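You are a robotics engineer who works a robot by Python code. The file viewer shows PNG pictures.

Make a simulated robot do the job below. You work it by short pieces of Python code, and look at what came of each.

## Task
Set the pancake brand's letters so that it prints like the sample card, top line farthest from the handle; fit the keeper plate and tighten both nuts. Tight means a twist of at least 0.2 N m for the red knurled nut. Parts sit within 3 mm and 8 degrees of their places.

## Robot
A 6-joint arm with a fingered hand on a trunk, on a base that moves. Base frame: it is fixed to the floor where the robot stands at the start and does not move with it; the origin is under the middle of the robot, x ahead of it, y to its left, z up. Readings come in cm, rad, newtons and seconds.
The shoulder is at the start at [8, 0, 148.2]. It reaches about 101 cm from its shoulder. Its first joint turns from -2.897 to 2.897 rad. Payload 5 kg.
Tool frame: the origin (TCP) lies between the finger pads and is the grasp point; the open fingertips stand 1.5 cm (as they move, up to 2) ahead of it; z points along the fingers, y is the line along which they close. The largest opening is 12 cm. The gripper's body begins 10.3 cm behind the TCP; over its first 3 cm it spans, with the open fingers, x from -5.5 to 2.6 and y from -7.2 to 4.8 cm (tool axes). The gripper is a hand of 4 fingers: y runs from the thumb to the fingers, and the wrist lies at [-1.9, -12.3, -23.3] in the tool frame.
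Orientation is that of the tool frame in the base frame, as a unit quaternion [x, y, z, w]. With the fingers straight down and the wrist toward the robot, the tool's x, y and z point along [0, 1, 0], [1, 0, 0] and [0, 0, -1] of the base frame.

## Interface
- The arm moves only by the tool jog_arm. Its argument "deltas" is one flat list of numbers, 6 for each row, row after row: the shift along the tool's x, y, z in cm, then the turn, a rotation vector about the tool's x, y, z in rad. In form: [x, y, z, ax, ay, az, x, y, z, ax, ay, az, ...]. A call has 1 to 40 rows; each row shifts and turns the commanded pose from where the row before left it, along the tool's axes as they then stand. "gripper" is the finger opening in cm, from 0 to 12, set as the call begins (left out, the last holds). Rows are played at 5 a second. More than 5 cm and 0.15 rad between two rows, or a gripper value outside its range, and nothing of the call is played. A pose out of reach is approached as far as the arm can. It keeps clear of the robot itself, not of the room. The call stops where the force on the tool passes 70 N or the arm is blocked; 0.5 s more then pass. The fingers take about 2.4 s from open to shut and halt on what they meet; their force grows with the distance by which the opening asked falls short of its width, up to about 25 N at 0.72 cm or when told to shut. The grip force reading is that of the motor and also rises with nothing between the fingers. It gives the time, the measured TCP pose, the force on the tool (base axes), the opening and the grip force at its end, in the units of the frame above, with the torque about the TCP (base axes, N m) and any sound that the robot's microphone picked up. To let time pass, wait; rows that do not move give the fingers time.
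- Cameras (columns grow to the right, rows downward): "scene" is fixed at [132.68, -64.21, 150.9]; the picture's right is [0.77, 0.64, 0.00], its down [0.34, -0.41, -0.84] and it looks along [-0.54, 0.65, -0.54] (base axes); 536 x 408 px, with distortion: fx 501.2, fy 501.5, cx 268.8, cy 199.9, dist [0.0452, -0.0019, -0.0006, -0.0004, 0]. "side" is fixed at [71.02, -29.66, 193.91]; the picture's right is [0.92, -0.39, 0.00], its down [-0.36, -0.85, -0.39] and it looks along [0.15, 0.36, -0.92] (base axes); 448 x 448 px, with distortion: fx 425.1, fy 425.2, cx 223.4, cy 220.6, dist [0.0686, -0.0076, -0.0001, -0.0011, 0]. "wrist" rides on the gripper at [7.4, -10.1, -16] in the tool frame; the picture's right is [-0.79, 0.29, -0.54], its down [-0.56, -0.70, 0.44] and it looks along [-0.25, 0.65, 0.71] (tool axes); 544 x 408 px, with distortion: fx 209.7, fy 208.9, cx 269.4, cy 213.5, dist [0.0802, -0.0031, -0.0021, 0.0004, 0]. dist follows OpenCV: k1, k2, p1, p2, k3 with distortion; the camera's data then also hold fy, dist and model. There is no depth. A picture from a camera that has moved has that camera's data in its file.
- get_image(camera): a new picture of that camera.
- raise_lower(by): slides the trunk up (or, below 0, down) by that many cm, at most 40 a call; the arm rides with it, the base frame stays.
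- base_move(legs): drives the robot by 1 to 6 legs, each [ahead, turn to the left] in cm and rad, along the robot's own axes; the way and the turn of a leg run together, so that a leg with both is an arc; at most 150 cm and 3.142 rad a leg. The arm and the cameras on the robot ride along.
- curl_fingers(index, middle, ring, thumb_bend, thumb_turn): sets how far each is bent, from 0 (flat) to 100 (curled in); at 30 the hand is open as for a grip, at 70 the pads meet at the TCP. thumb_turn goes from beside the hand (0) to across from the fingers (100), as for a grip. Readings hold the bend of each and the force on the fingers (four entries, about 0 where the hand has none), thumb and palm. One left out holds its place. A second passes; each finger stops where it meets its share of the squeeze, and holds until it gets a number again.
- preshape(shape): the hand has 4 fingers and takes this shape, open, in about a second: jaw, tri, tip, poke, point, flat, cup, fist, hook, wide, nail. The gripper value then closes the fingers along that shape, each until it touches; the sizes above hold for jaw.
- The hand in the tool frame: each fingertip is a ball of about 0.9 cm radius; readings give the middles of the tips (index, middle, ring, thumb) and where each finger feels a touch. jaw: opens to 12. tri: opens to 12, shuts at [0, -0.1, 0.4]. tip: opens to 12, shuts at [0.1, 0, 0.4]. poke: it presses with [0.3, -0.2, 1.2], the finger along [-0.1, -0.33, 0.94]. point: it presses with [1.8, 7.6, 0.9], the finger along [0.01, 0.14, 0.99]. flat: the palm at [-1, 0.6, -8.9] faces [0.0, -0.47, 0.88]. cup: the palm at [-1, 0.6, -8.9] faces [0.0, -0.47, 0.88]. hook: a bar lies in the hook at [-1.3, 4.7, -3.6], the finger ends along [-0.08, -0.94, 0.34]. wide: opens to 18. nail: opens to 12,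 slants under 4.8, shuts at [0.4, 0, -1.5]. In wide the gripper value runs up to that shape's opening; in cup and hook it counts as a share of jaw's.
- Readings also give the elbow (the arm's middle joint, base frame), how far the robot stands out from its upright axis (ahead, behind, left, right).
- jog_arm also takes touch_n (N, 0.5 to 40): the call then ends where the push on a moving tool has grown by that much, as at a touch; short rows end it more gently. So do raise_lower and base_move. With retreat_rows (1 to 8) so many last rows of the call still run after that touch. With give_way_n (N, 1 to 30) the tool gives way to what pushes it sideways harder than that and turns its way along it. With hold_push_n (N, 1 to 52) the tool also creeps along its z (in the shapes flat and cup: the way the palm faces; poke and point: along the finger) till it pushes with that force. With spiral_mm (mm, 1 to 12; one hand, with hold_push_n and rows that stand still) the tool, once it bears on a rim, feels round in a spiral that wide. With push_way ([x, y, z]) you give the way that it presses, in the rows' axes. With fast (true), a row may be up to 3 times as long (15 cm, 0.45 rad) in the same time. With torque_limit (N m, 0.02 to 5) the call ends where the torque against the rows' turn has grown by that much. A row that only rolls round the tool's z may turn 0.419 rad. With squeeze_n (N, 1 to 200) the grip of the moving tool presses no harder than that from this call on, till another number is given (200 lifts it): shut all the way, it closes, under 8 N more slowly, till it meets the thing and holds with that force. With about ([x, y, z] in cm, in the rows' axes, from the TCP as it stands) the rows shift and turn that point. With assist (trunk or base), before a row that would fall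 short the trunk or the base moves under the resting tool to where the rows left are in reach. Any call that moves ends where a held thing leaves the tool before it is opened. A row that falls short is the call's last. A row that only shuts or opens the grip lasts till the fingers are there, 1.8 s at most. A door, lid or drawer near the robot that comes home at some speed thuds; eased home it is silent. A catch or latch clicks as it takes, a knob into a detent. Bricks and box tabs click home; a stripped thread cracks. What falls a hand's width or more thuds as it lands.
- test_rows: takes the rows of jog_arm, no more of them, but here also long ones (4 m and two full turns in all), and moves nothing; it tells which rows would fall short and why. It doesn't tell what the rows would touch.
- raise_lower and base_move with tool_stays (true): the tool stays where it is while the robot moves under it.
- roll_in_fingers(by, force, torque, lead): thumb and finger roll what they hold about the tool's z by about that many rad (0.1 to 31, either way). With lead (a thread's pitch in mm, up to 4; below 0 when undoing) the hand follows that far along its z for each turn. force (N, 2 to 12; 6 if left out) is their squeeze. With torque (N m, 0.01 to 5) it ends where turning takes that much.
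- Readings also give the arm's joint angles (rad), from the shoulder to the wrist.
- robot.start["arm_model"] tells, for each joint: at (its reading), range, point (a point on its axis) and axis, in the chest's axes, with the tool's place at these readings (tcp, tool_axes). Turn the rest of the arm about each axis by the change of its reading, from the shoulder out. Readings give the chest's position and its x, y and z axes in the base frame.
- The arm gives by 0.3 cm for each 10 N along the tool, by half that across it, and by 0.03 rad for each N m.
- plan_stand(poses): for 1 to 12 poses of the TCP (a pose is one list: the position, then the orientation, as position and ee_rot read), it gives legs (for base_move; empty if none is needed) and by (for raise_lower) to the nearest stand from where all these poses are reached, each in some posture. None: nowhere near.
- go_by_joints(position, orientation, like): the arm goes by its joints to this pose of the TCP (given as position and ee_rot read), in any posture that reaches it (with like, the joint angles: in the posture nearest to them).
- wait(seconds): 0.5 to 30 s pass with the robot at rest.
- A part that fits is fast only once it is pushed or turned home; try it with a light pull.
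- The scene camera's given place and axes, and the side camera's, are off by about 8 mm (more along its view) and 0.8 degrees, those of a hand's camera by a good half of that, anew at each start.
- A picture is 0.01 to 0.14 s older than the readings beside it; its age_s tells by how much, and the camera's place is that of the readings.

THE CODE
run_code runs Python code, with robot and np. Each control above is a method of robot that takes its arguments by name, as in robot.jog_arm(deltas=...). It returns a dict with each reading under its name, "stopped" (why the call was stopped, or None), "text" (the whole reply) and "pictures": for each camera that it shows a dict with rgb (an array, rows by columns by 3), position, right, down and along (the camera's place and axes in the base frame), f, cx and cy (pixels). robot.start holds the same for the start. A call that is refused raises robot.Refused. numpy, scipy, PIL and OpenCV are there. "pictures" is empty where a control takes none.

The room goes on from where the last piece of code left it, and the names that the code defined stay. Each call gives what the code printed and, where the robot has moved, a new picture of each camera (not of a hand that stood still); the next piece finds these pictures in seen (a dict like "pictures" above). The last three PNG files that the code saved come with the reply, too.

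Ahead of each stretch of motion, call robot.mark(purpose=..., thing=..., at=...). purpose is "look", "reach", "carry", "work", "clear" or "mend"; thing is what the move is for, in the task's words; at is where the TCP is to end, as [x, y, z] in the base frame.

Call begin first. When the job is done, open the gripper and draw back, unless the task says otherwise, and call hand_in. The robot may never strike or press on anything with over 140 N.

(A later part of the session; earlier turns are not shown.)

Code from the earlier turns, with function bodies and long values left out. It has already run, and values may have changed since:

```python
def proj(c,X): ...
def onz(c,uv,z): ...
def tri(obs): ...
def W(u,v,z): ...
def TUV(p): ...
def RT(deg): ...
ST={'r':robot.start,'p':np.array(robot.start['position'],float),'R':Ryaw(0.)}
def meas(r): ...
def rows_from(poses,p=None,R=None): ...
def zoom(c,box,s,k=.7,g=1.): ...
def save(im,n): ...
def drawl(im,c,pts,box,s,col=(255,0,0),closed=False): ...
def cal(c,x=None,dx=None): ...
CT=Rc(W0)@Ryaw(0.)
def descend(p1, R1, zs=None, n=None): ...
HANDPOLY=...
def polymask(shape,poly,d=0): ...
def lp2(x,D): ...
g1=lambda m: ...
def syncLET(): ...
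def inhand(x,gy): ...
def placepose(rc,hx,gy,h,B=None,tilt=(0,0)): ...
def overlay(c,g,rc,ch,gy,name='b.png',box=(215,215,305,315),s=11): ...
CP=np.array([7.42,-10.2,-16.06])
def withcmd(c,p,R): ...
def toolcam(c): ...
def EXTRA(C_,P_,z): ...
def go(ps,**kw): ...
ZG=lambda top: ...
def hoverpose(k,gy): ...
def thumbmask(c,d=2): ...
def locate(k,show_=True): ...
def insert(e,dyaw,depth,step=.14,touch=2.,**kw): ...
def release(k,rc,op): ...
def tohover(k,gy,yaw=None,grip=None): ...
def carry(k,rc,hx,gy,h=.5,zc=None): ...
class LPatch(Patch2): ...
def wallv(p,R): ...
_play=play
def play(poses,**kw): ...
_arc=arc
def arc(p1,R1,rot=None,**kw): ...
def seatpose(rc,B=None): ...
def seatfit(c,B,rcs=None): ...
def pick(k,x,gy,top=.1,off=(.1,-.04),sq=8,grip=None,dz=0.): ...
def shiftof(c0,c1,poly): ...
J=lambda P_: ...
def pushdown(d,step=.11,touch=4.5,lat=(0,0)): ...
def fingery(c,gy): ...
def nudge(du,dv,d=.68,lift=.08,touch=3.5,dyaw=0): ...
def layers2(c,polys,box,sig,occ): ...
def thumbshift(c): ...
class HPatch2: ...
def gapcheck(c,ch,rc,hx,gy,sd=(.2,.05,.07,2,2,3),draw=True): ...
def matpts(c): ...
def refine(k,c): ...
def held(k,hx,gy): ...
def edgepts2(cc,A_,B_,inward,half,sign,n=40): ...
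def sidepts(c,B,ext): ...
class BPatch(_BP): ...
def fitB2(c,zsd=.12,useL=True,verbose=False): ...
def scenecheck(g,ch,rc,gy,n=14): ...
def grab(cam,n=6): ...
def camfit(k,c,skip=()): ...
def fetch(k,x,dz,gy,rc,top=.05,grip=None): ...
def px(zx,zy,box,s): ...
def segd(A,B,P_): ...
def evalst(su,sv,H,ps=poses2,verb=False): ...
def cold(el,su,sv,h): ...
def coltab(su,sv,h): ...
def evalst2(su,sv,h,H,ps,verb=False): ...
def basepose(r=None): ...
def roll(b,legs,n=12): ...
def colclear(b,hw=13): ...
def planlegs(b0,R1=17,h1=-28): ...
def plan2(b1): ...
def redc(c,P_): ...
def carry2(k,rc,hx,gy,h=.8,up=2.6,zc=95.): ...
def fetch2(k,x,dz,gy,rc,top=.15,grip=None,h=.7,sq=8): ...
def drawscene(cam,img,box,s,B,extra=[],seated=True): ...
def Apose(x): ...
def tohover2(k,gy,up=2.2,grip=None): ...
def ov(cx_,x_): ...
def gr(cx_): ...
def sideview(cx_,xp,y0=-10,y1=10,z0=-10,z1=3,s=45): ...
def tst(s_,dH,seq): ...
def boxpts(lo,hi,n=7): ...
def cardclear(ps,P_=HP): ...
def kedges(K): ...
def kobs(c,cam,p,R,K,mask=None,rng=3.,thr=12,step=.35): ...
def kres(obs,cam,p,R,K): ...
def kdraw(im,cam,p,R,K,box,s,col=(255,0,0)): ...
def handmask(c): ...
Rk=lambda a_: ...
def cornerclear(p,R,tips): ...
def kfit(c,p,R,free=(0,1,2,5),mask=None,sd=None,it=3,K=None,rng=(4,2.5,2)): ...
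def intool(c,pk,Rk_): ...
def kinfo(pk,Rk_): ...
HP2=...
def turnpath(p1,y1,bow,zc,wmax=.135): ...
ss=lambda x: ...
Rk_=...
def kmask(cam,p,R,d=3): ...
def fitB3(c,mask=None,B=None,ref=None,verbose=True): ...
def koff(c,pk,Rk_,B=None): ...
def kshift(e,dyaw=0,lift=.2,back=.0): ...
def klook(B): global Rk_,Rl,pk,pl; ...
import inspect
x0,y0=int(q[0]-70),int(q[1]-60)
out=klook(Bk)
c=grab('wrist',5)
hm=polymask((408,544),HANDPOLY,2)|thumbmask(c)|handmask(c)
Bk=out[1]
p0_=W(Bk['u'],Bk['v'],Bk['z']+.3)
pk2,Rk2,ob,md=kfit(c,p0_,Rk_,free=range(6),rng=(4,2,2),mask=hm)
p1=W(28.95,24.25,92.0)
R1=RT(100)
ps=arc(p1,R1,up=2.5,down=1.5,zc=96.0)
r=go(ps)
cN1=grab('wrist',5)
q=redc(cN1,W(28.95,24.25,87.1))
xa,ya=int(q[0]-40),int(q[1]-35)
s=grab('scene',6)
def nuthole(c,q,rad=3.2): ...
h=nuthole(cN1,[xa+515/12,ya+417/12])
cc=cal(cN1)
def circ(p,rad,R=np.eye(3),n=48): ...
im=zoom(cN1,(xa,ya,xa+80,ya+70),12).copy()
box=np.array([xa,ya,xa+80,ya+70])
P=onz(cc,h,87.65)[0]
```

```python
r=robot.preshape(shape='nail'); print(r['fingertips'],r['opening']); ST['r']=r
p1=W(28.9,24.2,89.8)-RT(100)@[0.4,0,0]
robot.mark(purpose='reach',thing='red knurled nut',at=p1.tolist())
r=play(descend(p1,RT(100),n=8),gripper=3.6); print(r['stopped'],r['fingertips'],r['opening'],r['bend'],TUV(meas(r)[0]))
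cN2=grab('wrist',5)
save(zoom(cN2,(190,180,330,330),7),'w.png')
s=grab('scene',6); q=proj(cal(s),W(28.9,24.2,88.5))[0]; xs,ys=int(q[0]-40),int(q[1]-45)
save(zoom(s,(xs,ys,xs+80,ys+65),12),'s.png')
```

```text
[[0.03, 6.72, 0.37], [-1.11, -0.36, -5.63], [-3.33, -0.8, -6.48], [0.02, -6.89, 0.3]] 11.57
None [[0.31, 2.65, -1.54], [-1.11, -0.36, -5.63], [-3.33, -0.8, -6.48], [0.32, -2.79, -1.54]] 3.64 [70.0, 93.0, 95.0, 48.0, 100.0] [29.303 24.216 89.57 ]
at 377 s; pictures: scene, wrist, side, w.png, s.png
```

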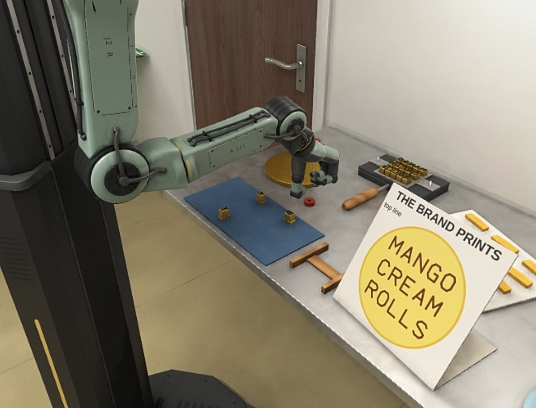

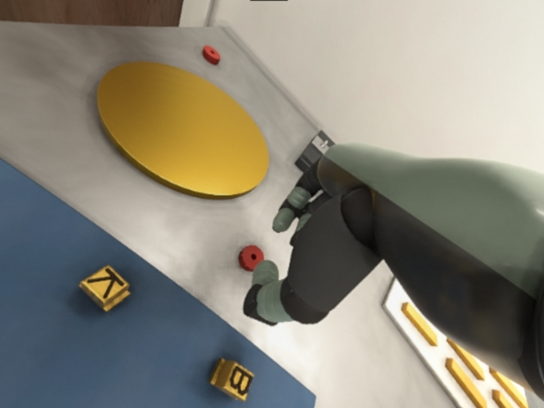

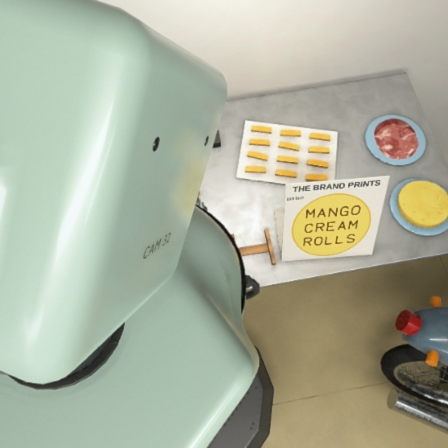

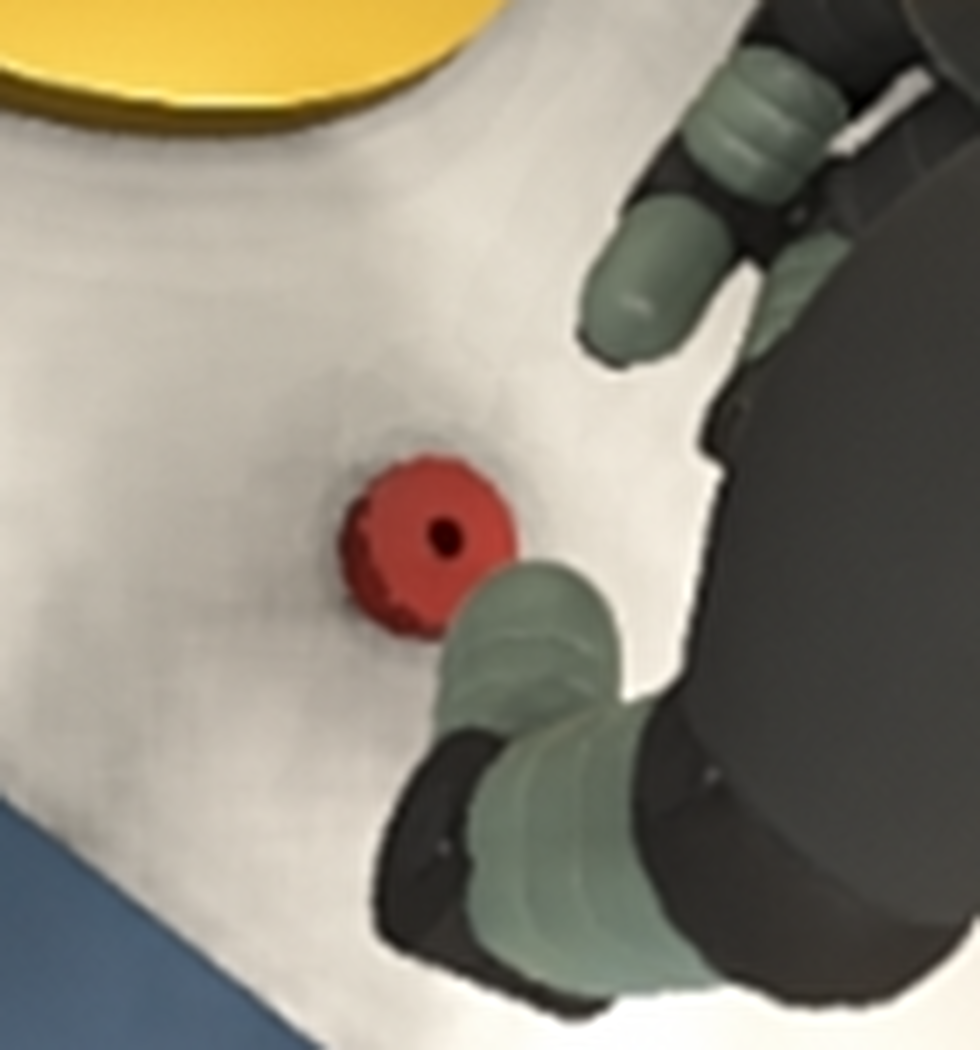

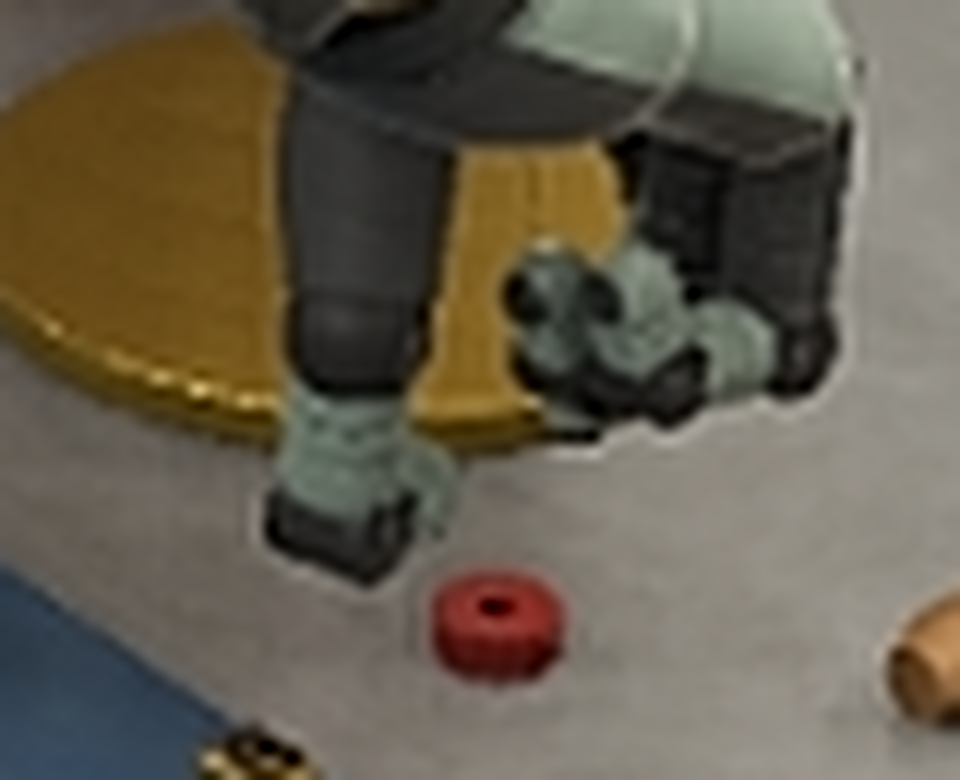

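```python
h2=nuthole(cN2,[190+445/7,180+538/7]); print(h2)
cc2=cal(cN2)
X,e=tri([(cal(cN1),h),(cc2,h2)]); print(TUV(X),e)
for z in (87.5,87.6,87.7): 
    P=onz(cc2,h2,z)[0]; print(z,TUV(P), ST['R'].T@(P-ST['p']))
print(r['text'])
# nails / knuckle in the tool frame
tc=toolcam(cN2)
im=zoom(cN2,(190,180,330,330),7).copy(); box=np.array([190,180,330,330])
for i in (0,3):
    t=np.array(r['fingertips'][i]); d=t-tc['position']; d/=np.linalg.norm(d); a=np.cross(d,[0,0,1]); a/=np.linalg.norm(a); b=np.cross(d,a)
    drawl(im,tc,circ(t,.88,np.c_[a,b,d]),box,7,(255,0,0),True)
P=onz(cc2,h2,87.62)[0]
drawl(im,cc2,circ(P,1.28),box,7,(0,255,0),True); drawl(im,cc2,circ(P-[0,0,.85],1.28),box,7,(0,0,255),True)
save(im,'w.png')
```

```text
[253.13  256.397]
[28.807 23.939 88.096] [array([0.1, 0.1]), array([-0.1, -0.1])]
87.5 [28.976 24.313 87.5  ] [0.306 0.098 2.3  ]
87.6 [28.95 24.25 87.6 ] [0.342 0.041 2.2  ]
87.7 [28.924 24.187 87.7  ] [ 0.379 -0.017  2.1  ]
time_s: 376.6
position: [76.05, 19.6, 89.57]
ee_rot: [0.025, 1.0, -0.003, 0.001]
ft_force: [-0.3, 1.1, -0.8]
moment: [0.01, -0.01, -0.02]
opening: 3.64
grasp_force: 0.0
shape: nail
bend: [70.0, 93.0, 95.0, 48.0, 100.0]
finger forces: [0.0, 0.1, 0.0, 0.1, 0.0, 0.1]
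fingertips: [[0.31, 2.65, -1.54], [-1.11, -0.36, -5.63], [-3.33, -0.8, -6.48], [0.32, -2.79, -1.54]]
joint angles: [-0.778, -0.236, 0.0, 1.929, 0.173, -1.075, -0.288]
elbow: [67.33, -25.3, 112.6]
joints allow a turn about the tool's z of: [1.92, -1.92]
trunk travel left (down, up): [-81.0, 3.0]
robot x, y, heading: [61.72, -23.64, 0.488]
stands out: [39.8, 29.6, 38.6, 33.8]
chest position: [61.88, -23.55, 153.0]
chest axes: [[0.8832, 0.4691, 0.0], [-0.4691, 0.8832, 0.0], [0.0, 0.0, 1.0]]
stops so far: 1, the hardest at 92 N
at 377 s; pictures: w.png
```

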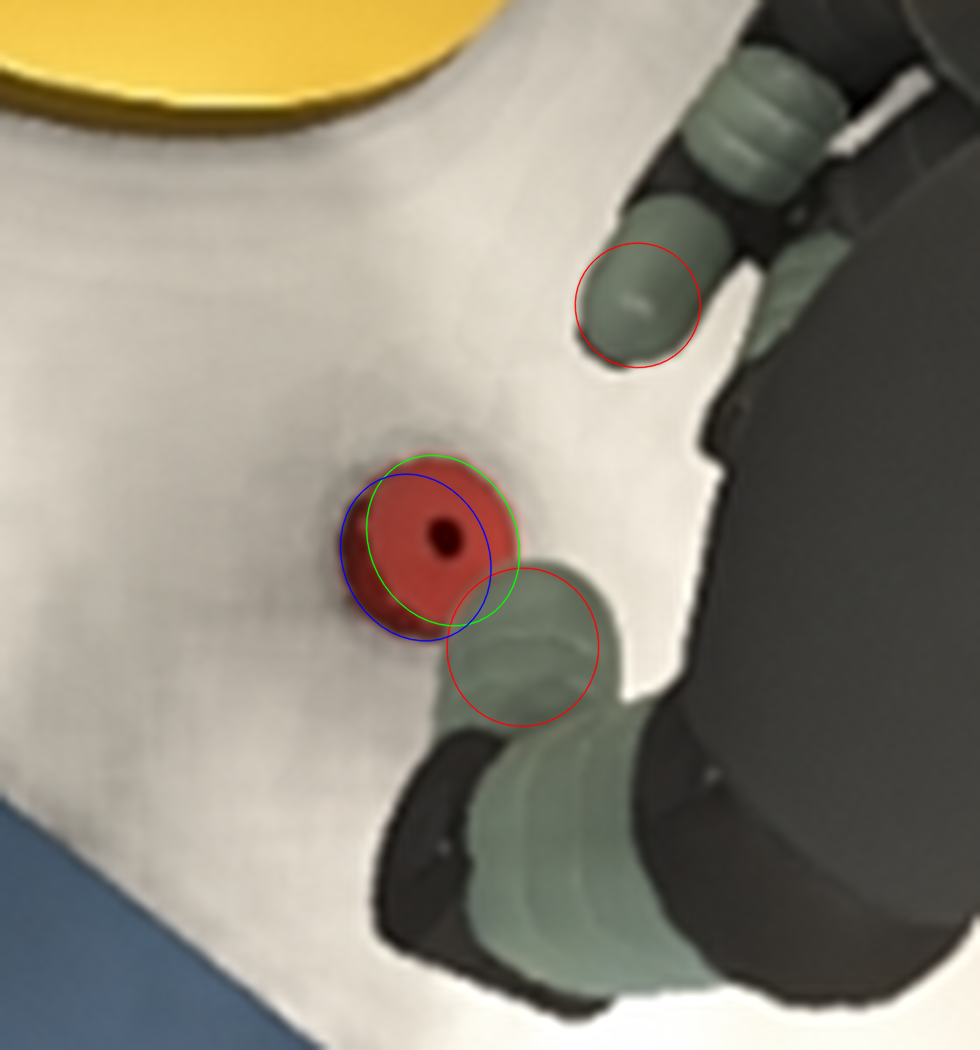

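```python
P=onz(cc2,h2,87.62)[0]; R1=ST['R']
p1=P-R1@[0.33,-0.07,0]; p1[2]=87.25
robot.mark(purpose='reach',thing='red knurled nut',at=p1.tolist())
r=play(descend(p1,R1,n=4),touch_n=4); print(r['stopped'],r['fingertips'],r['opening'],r['ft_force'],TUV(meas(r)[0]),TUV(ST['p']))
cN3=grab('wrist',5)
save(zoom(cN3,(210,180,330,330),7),'w.png')
s=grab('scene',6)
save(zoom(s,(xs,ys,xs+80,ys+65),12),'s.png')
```

```text
None [[0.22, 2.71, -1.48], [-1.11, -0.36, -5.63], [-3.33, -0.8, -6.48], [0.32, -2.79, -1.54]] 3.57 [0.1, -0.1, 0.4] [29.351 24.278 87.   ] [29.257 24.364 87.25 ]
at 378 s; pictures: scene, wrist, side, w.png, s.png
```

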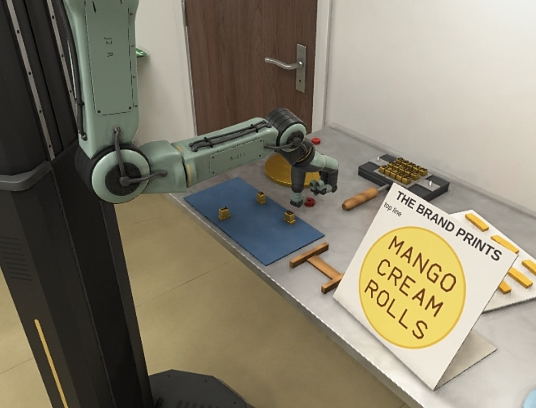

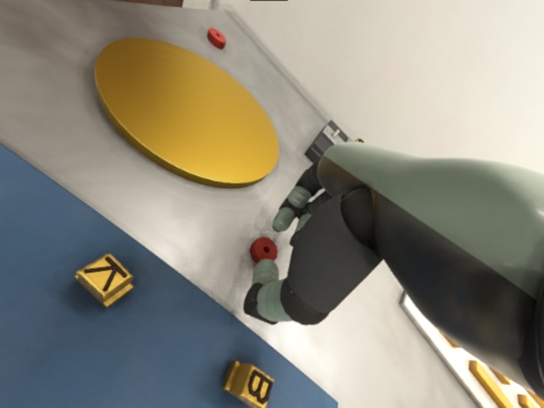

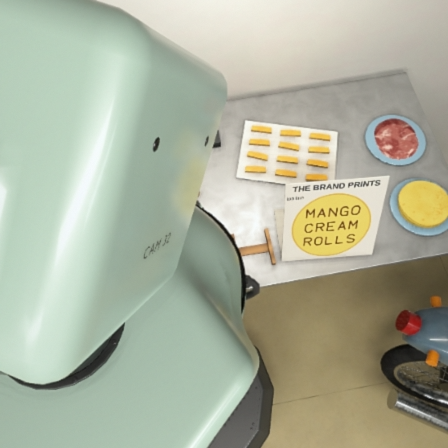

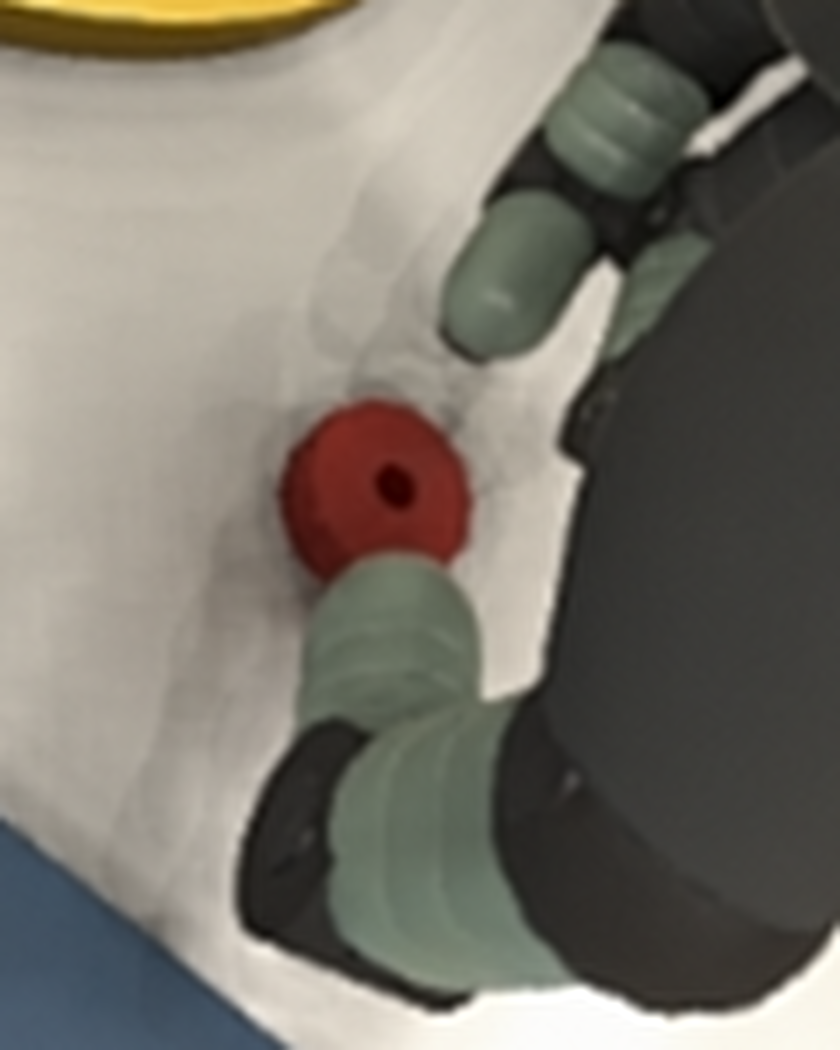

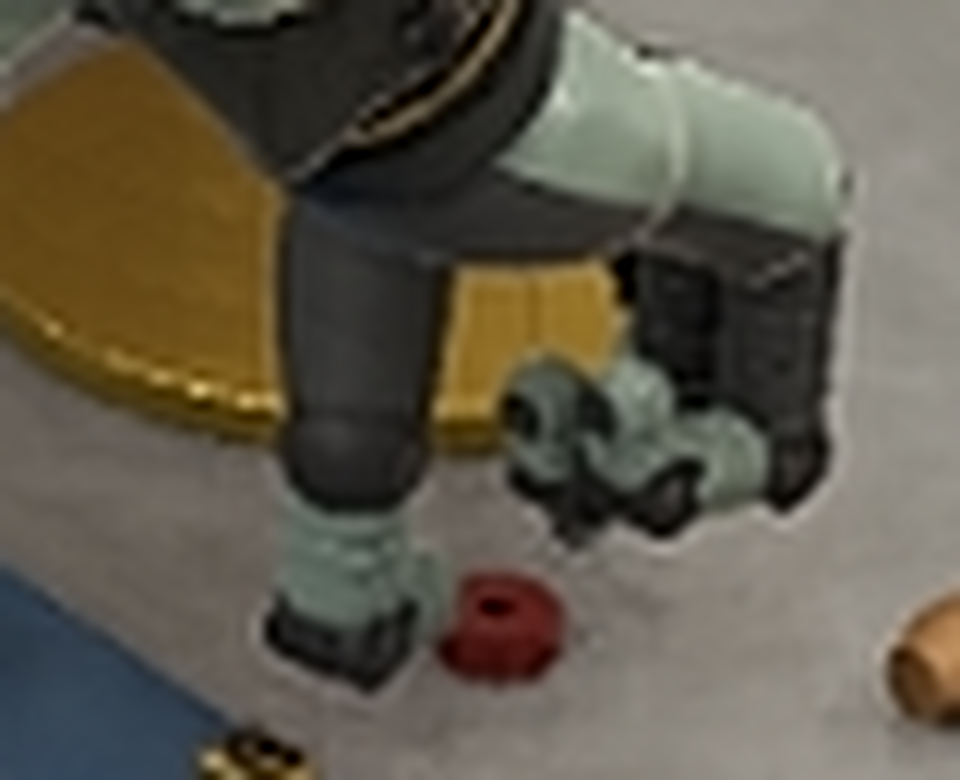

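```python
h3=nuthole(cN3,[210+395/7,180+487/7]); cc3=cal(cN3)
X,e=tri([(cal(cN1),h),(cc2,h2),(cc3,h3)]); print(TUV(X),e)
for z in (87.6,87.7): 
    P=onz(cc3,h3,z)[0]; print(z,TUV(P), ST['R'].T@(P-ST['p']))
P=onz(cc3,h3,87.65)[0]; loc=ST['R'].T@(P-ST['p'])
if abs(loc[0]-.3)<.2 and abs(loc[1]+.05)<.2:
    p1=ST['p']+ST['R']@[(loc[0]-.3)*.7,(loc[1]+.05)*.7,0.5]
    robot.mark(purpose='reach',thing='red knurled nut',at=(p1-[0,0,.4]).tolist())
    r=play([(p1,ST['R'])]*4,hold_push_n=3); print(r['text'])
    print(TUV(meas(r)[0]),TUV(ST['p']))
    cN4=grab('wrist',5)
    save(zoom(cN4,(210,180,330,330),7),'w.png')
    s=grab('scene',6)
    save(zoom(s,(xs,ys,xs+80,ys+65),12),'s.png')
```

```text
[28.895 24.147 87.742] [array([0.1, 0. ]), array([-0.2, -0. ]), array([ 0.1, -0. ])]
87.6 [28.934 24.244 87.6  ] [ 0.339 -0.062 -0.35 ]
87.7 [28.904 24.171 87.7  ] [ 0.382 -0.128 -0.45 ]
time_s: 379.3
position: [76.04, 19.67, 86.03]
ee_rot: [0.025, 1.0, -0.003, 0.001]
ft_force: [0.1, 0.3, -0.7]
mean force: [0.01, 0.26, 0.02]
moment: [0.02, 0.01, -0.01]
opening: 3.57
grasp_force: 0.0
shape: nail
bend: [70.0, 93.0, 95.0, 48.0, 100.0]
finger forces: [0.1, 0.0, 0.0, 0.0, 0.1, 0.0]
fingertips: [[0.22, 2.71, -1.48], [-1.11, -0.36, -5.63], [-3.33, -0.8, -6.48], [0.32, -2.79, -1.54]]
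joint angles: [-0.782, -0.232, 0.0, 1.826, 0.182, -0.976, -0.305]
elbow: [67.14, -25.11, 112.39]
joints allow a turn about the tool's z of: [2.269, -2.269]
trunk travel left (down, up): [-81.0, 3.0]
robot x, y, heading: [61.72, -23.64, 0.488]
stands out: [39.7, 29.6, 38.8, 33.8]
chest position: [61.88, -23.55, 153.0]
chest axes: [[0.8832, 0.4691, 0.0], [-0.4691, 0.8832, 0.0], [0.0, 0.0, 1.0]]
stops so far: 1, the hardest at 92 N
[29.278 24.283 86.03 ] [29.278 24.283 86.03 ]
at 379 s; pictures: scene, wrist, side, w.png, s.png
```

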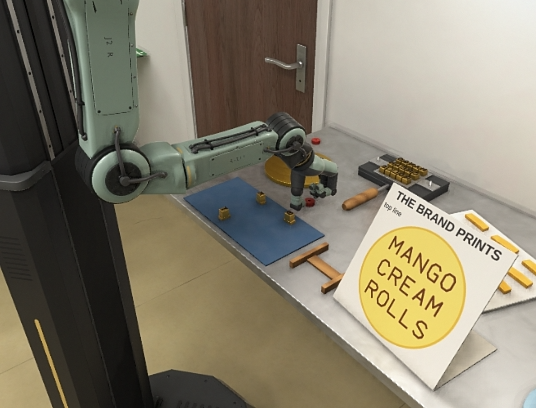

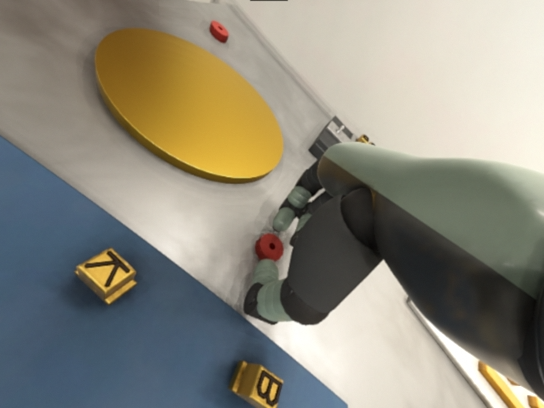

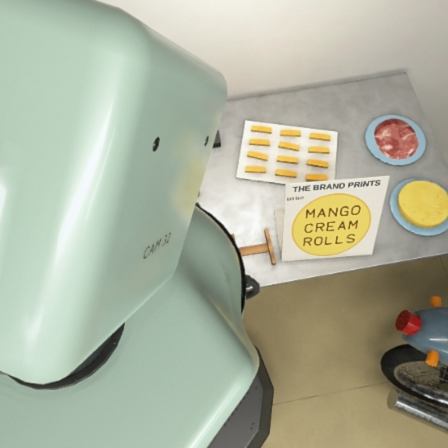

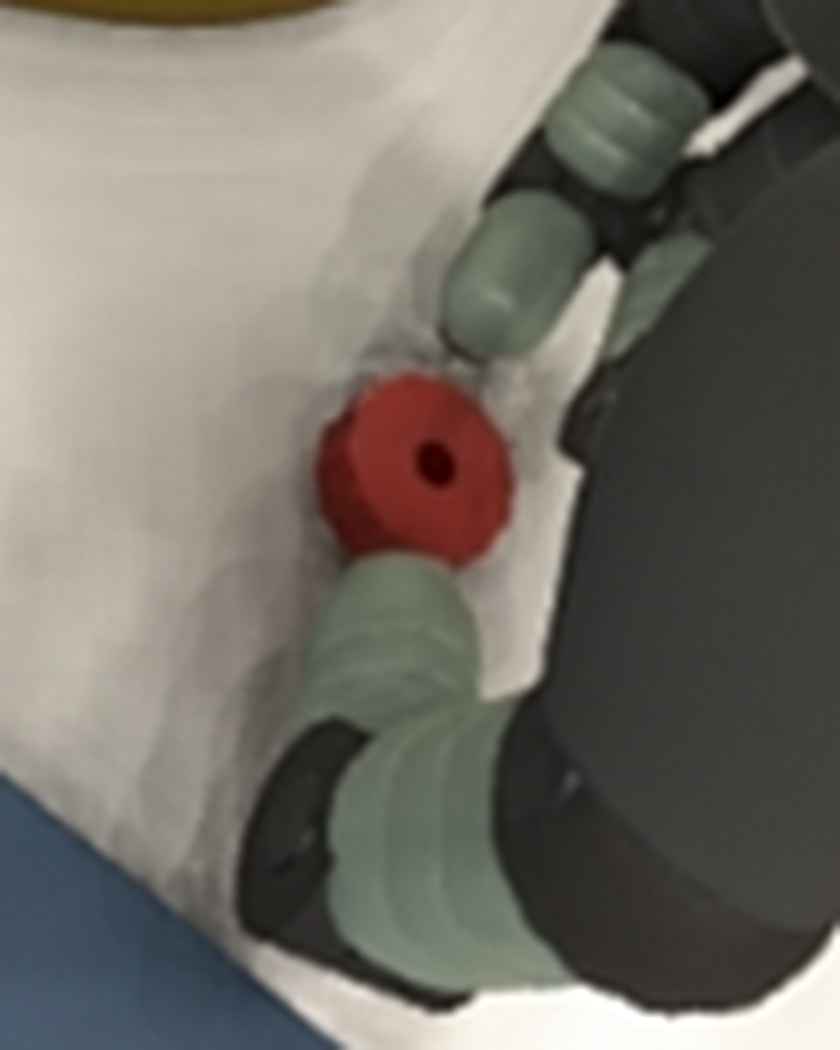

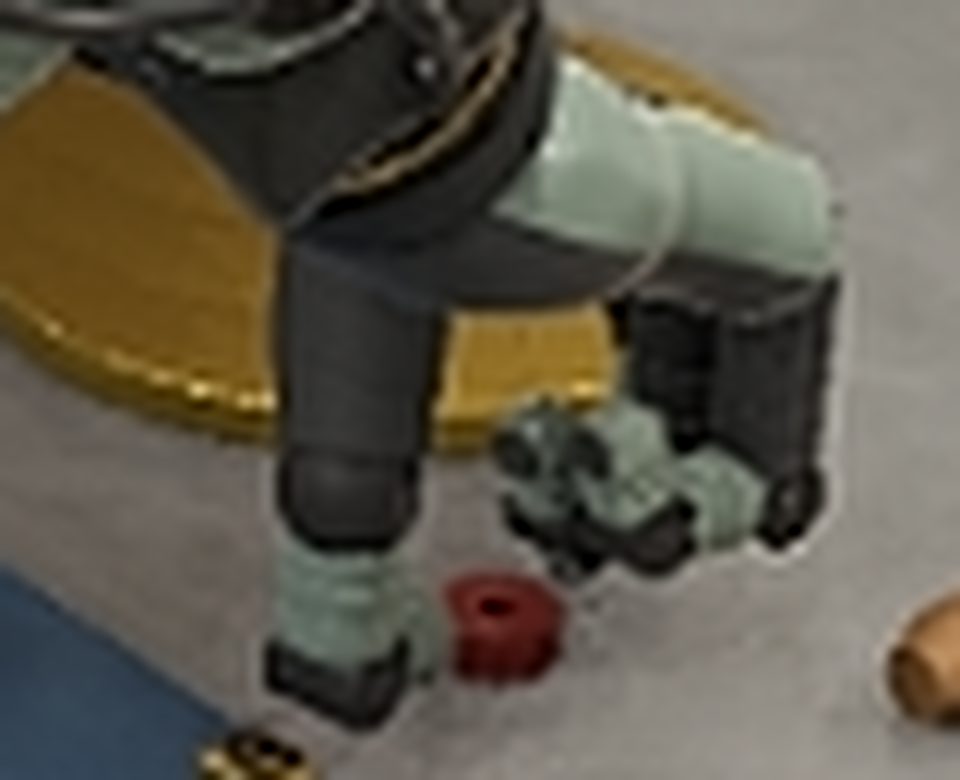

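```python
r=robot.jog_arm(deltas=[0]*6*3,hold_push_n=3); ST['r']=r; print(r['text'][:700]); print(TUV(meas(r)[0]))
```

```text
time_s: 380.3
position: [75.98, 19.55, 85.7]
ee_rot: [0.025, 1.0, -0.003, 0.001]
ft_force: [0.0, -0.4, 0.4]
mean force: [-0.21, 0.07, -0.04]
moment: [-0.01, -0.01, -0.02]
opening: 3.57
grasp_force: 0.0
shape: nail
bend: [70.0, 93.0, 95.0, 48.0, 100.0]
finger forces: [0.0, 0.0, 0.0, 0.0, 0.0, 0.0]
fingertips: [[0.22, 2.71, -1.48], [-1.11, -0.36, -5.63], [-3.33, -0.8, -6.48], [0.32, -2.79, -1.54]]
joint angles: [-0.782, -0.23, 0.0, 1.812, 0.183, -0.963, -0.309]
elbow: [67.3, -25.2, 112.67]
joints allow a turn about the tool's z of: [2.269, -2.269]
trunk travel left (down, up): [-81.0, 3.0]
robot x, y, heading: [61.72, -23.64, 0.488]
stands out: [39.7, 29.6, 38.8, 33.8]
chest position: [61.88, 
[29.246 24.152 85.7  ]
at 380 s; pictures: scene, wrist, side
```

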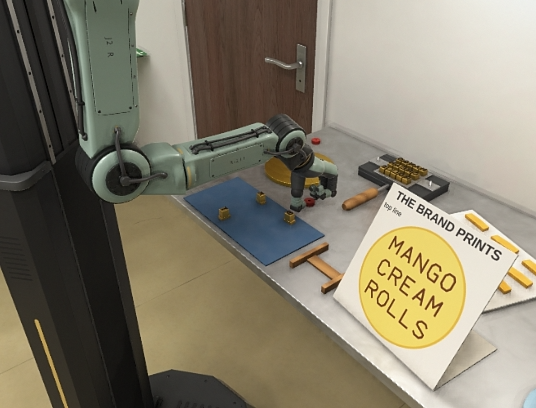

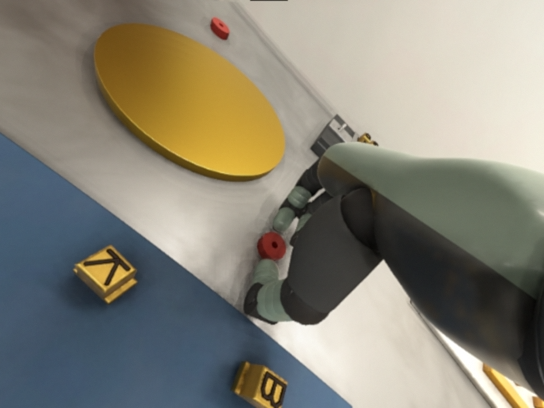

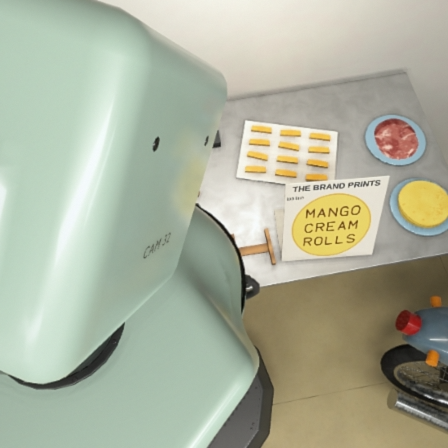

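```python
ST['p'],ST['R']=meas(r)
cN5=grab('wrist',5)
h4=nuthole(cN4,[210+435/7,180+463/7]); h5=nuthole(cN5,[275,244.5]); print(h4,h5)
def mcam(c):
    d=dict(c); p,R=meas(c['st']); d['position']=p+R@CP; d['right'],d['down'],d['along']=CT@R.T; return cal(d)
obs=[(mcam(c_),h_) for c_,h_ in ((cN1,h),(cN2,h2),(cN3,h3),(cN4,h4),(cN5,h5))]
X,e=tri(obs); print(TUV(X),e, ST['R'].T@(X-ST['p']))
tc=toolcam(cN5)
for z in (-1.3,-1.5,-1.7,-1.9): print(z,onz(tc,h5,z)[0])
im=zoom(cN5,(230,200,320,300),10).copy(); box=np.array([230,200,320,300])
for i in (0,3):
    t=np.array(r['fingertips'][i]); d=t-tc['position']; d/=np.linalg.norm(d); a=np.cross(d,[0,0,1]); a/=np.linalg.norm(a); b=np.cross(d,a)
    drawl(im,tc,circ(t,.88,np.c_[a,b,d]),box,10,(255,0,0),True)
P=onz(tc,h5,-1.7)[0]
drawl(im,tc,circ(P,1.28),box,10,(0,255,0),True); drawl(im,tc,circ(P+[0,0,.85],1.28),box,10,(0,0,255),True)
save(im,'w.png')
s=grab('scene',8)
save(zoom(s,(xs+10,ys+25,xs+70,ys+70),16),'s.png')
```

```text
[271.824 245.802] [274.202 244.491]
[28.945 24.079 87.439] [array([ 0.5, -0.1]), array([-0.3,  0.5]), array([-0.5, -0.2]), array([-0.1,  0.2]), array([ 0.4, -0.5])] [ 0.305 -0.033 -1.739]
-1.3 [ 0.126  0.22  -1.3  ]
-1.5 [ 0.218  0.073 -1.5  ]
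-1.7 [ 0.311 -0.073 -1.7  ]
-1.9 [ 0.404 -0.219 -1.9  ]
at 380 s; pictures: w.png, s.png
```

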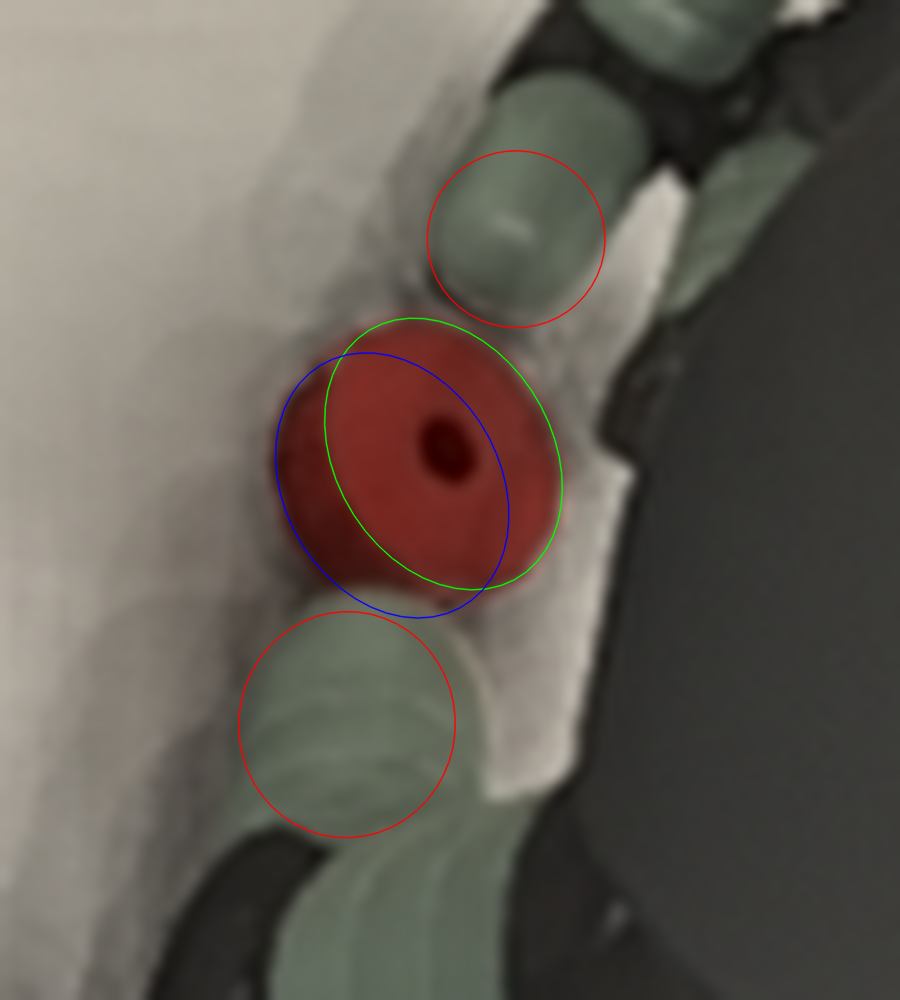

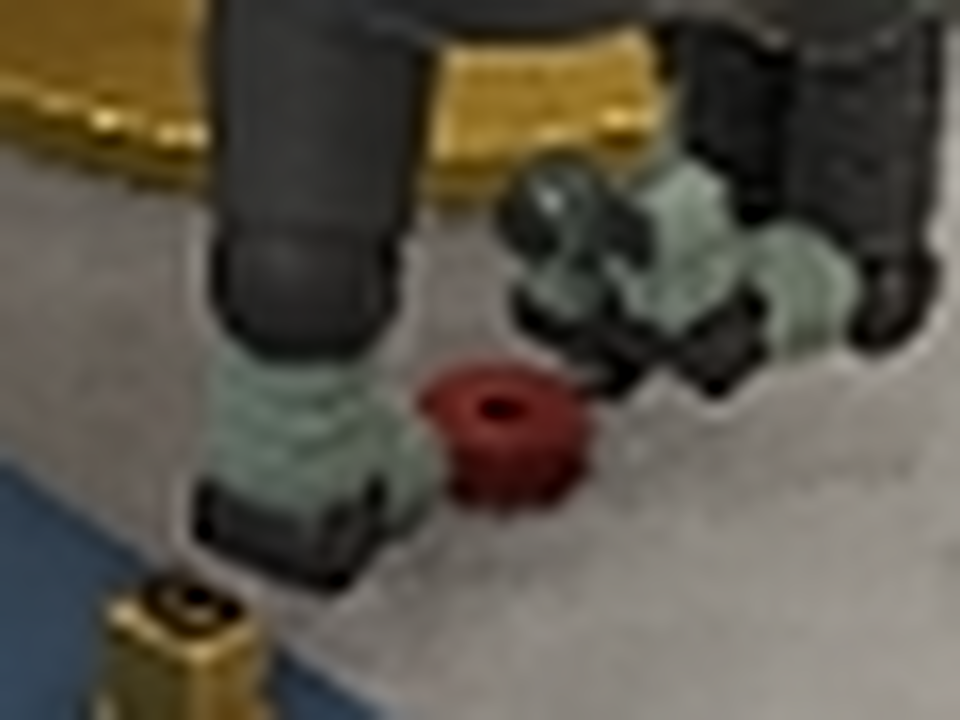

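```python
r=robot.jog_arm(deltas=[0]*6*4,hold_push_n=3); ST['r']=r; print(r['text'][:480]); print(TUV(meas(r)[0]))
if r['mean force'][2]>1.2 or r['ft_force'][2]>2:
    r=robot.jog_arm(deltas=[0]*6*1,gripper=0,squeeze_n=5,hold_push_n=3); ST['r']=r; print(r['text'][:560]); print(TUV(meas(r)[0]))
ST['p'],ST['R']=meas(r)
cN6=grab('wrist',5)
save(zoom(cN6,(230,200,320,300),10),'w.png')
```

```text
time_s: 381.4
position: [75.99, 19.77, 85.34]
ee_rot: [0.025, 1.0, -0.002, 0.001]
ft_force: [-0.1, 0.6, 3.5]
mean force: [-0.06, 0.38, 1.1]
moment: [0.09, 0.05, 0.03]
opening: 3.59
grasp_force: 0.0
shape: nail
bend: [70.0, 93.0, 95.0, 48.0, 100.0]
finger forces: [3.7, 0.1, 0.0, 0.0, 0.0, 0.0]
fingertips: [[0.22, 2.71, -1.48], [-1.11, -0.36, -5.63], [-3.33, -0.8, -6.48], [0.32, -2.79, -1.54]]
touch: [[0.78, 2.19, -0.64], -, -, -]
joint angles: [-0.78, -0.229, 0.0, 1.801, 0.185
[29.208 24.369 85.34 ]
time_s: 382.9
position: [76.02, 19.74, 85.45]
ee_rot: [0.025, 1.0, -0.003, 0.001]
ft_force: [-0.2, -0.3, 2.6]
moment: [0.01, 0.03, -0.04]
opening: 2.17
grasp_force: 5.0
shape: nail
bend: [73.0, 97.0, 98.0, 48.0, 100.0]
finger forces: [6.4, 0.0, 0.1, 0.0, 4.7, 0.0]
fingertips: [[0.4, 1.9, -1.48], [-1.09, -0.41, -6.32], [-3.29, -0.88, -7.25], [0.32, -2.22, -1.65]]
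touch: [[0.39, 1.12, -1.11], -, -, [0.48, -1.42, -1.58]]
joint angles: [-0.78, -0.229, 0.0, 1.803, 0.185, -0.956, -0.312]
elbow: [67.47, -25.16, 112.45]
joints allow a turn about the tool's z of:
[29.244 24.347 85.45 ]
at 383 s; pictures: scene, wrist, side, w.png
```

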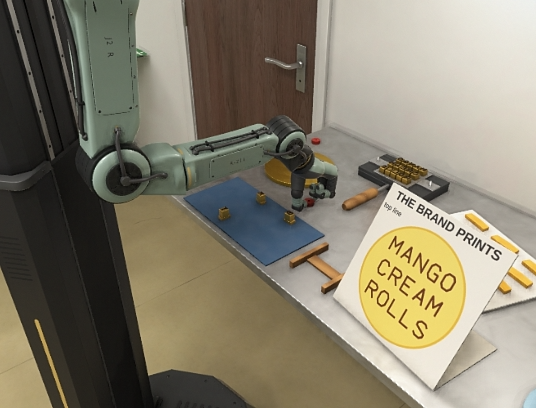

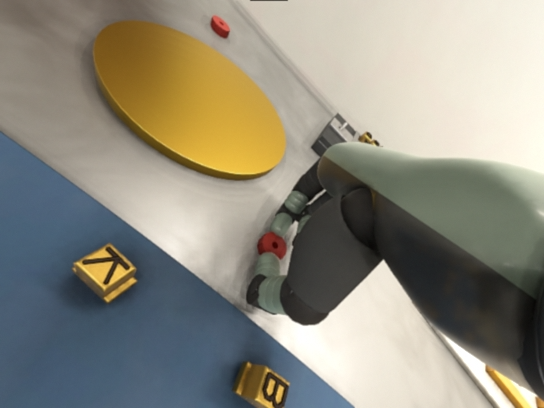

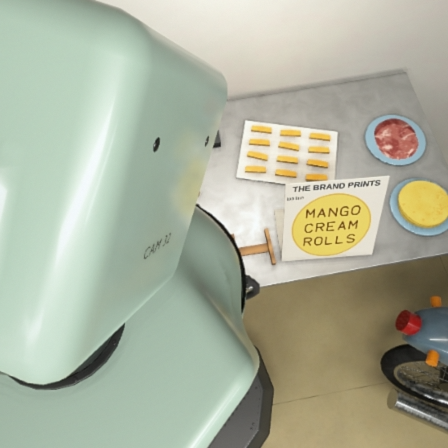

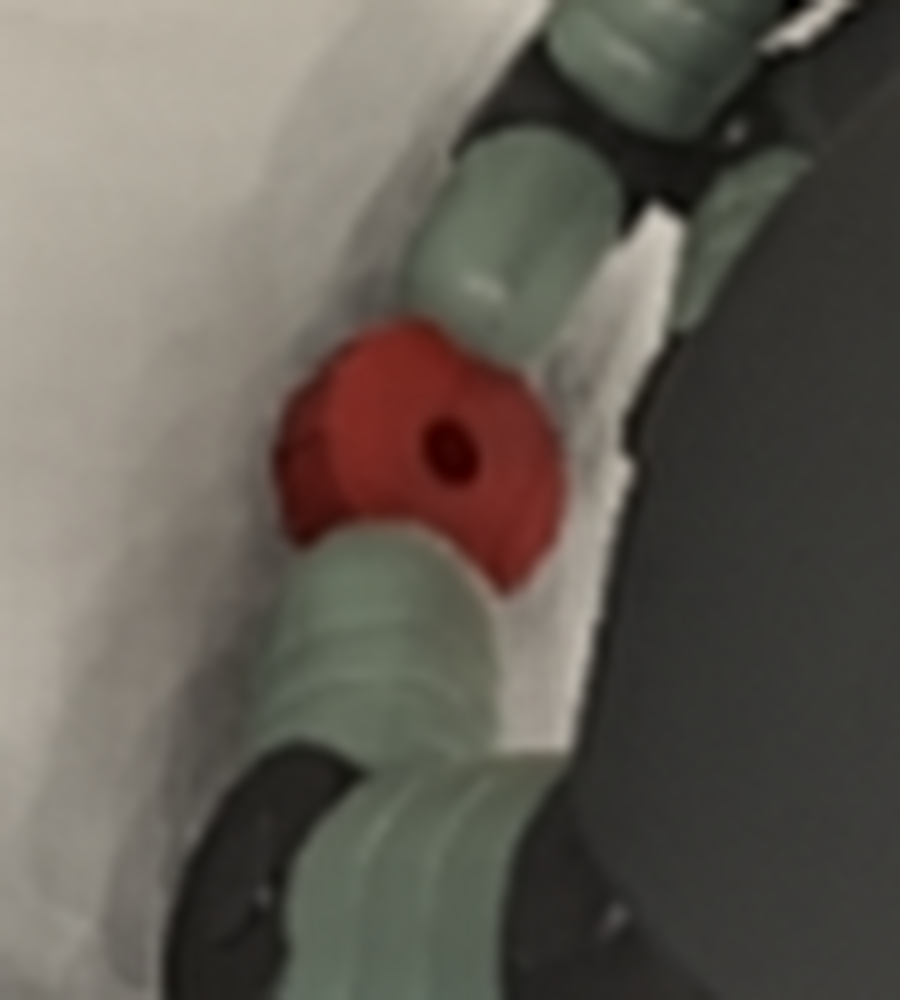

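```python
ST['p'],ST['R']=meas(r); p=ST['p']; R=ST['R']
robot.mark(purpose='carry',thing='red knurled nut',at=(p+[0,0,3.2]).tolist())
r=play([(p+[0,0,.8*k],R) for k in (1,2,3,4)]); print(r['text'][:560]); print(TUV(meas(r)[0]))
cN7=grab('wrist',5)
save(zoom(cN7,(230,200,320,300),10),'w.png')
s=grab('scene',8)
save(zoom(s,(xs+10,ys+15,xs+70,ys+60),16),'s.png')
```

```text
time_s: 384.1
position: [75.95, 19.65, 88.59]
ee_rot: [0.025, 1.0, -0.003, 0.001]
ft_force: [0.6, 0.0, 0.5]
moment: [0.04, 0.02, 0.0]
opening: 2.06
grasp_force: 5.1
shape: nail
bend: [72.0, 100.0, 100.0, 48.0, 100.0]
finger forces: [4.3, 0.1, 0.1, 0.1, 4.4, 0.1]
fingertips: [[0.4, 1.9, -1.48], [-1.07, -0.2, -6.7], [-3.29, -0.56, -7.58], [0.24, -2.05, -1.75]]
touch: [[0.23, 1.22, -1.53], -, -, [0.44, -1.36, -1.67]]
joint angles: [-0.784, -0.236, 0.0, 1.902, 0.171, -1.047, -0.29]
elbow: [67.03, -25.34, 112.41]
joints allow a turn about the tool's z of: [2.
[29.195 24.244 88.59 ]
at 384 s; pictures: scene, wrist, side, w.png, s.png
```

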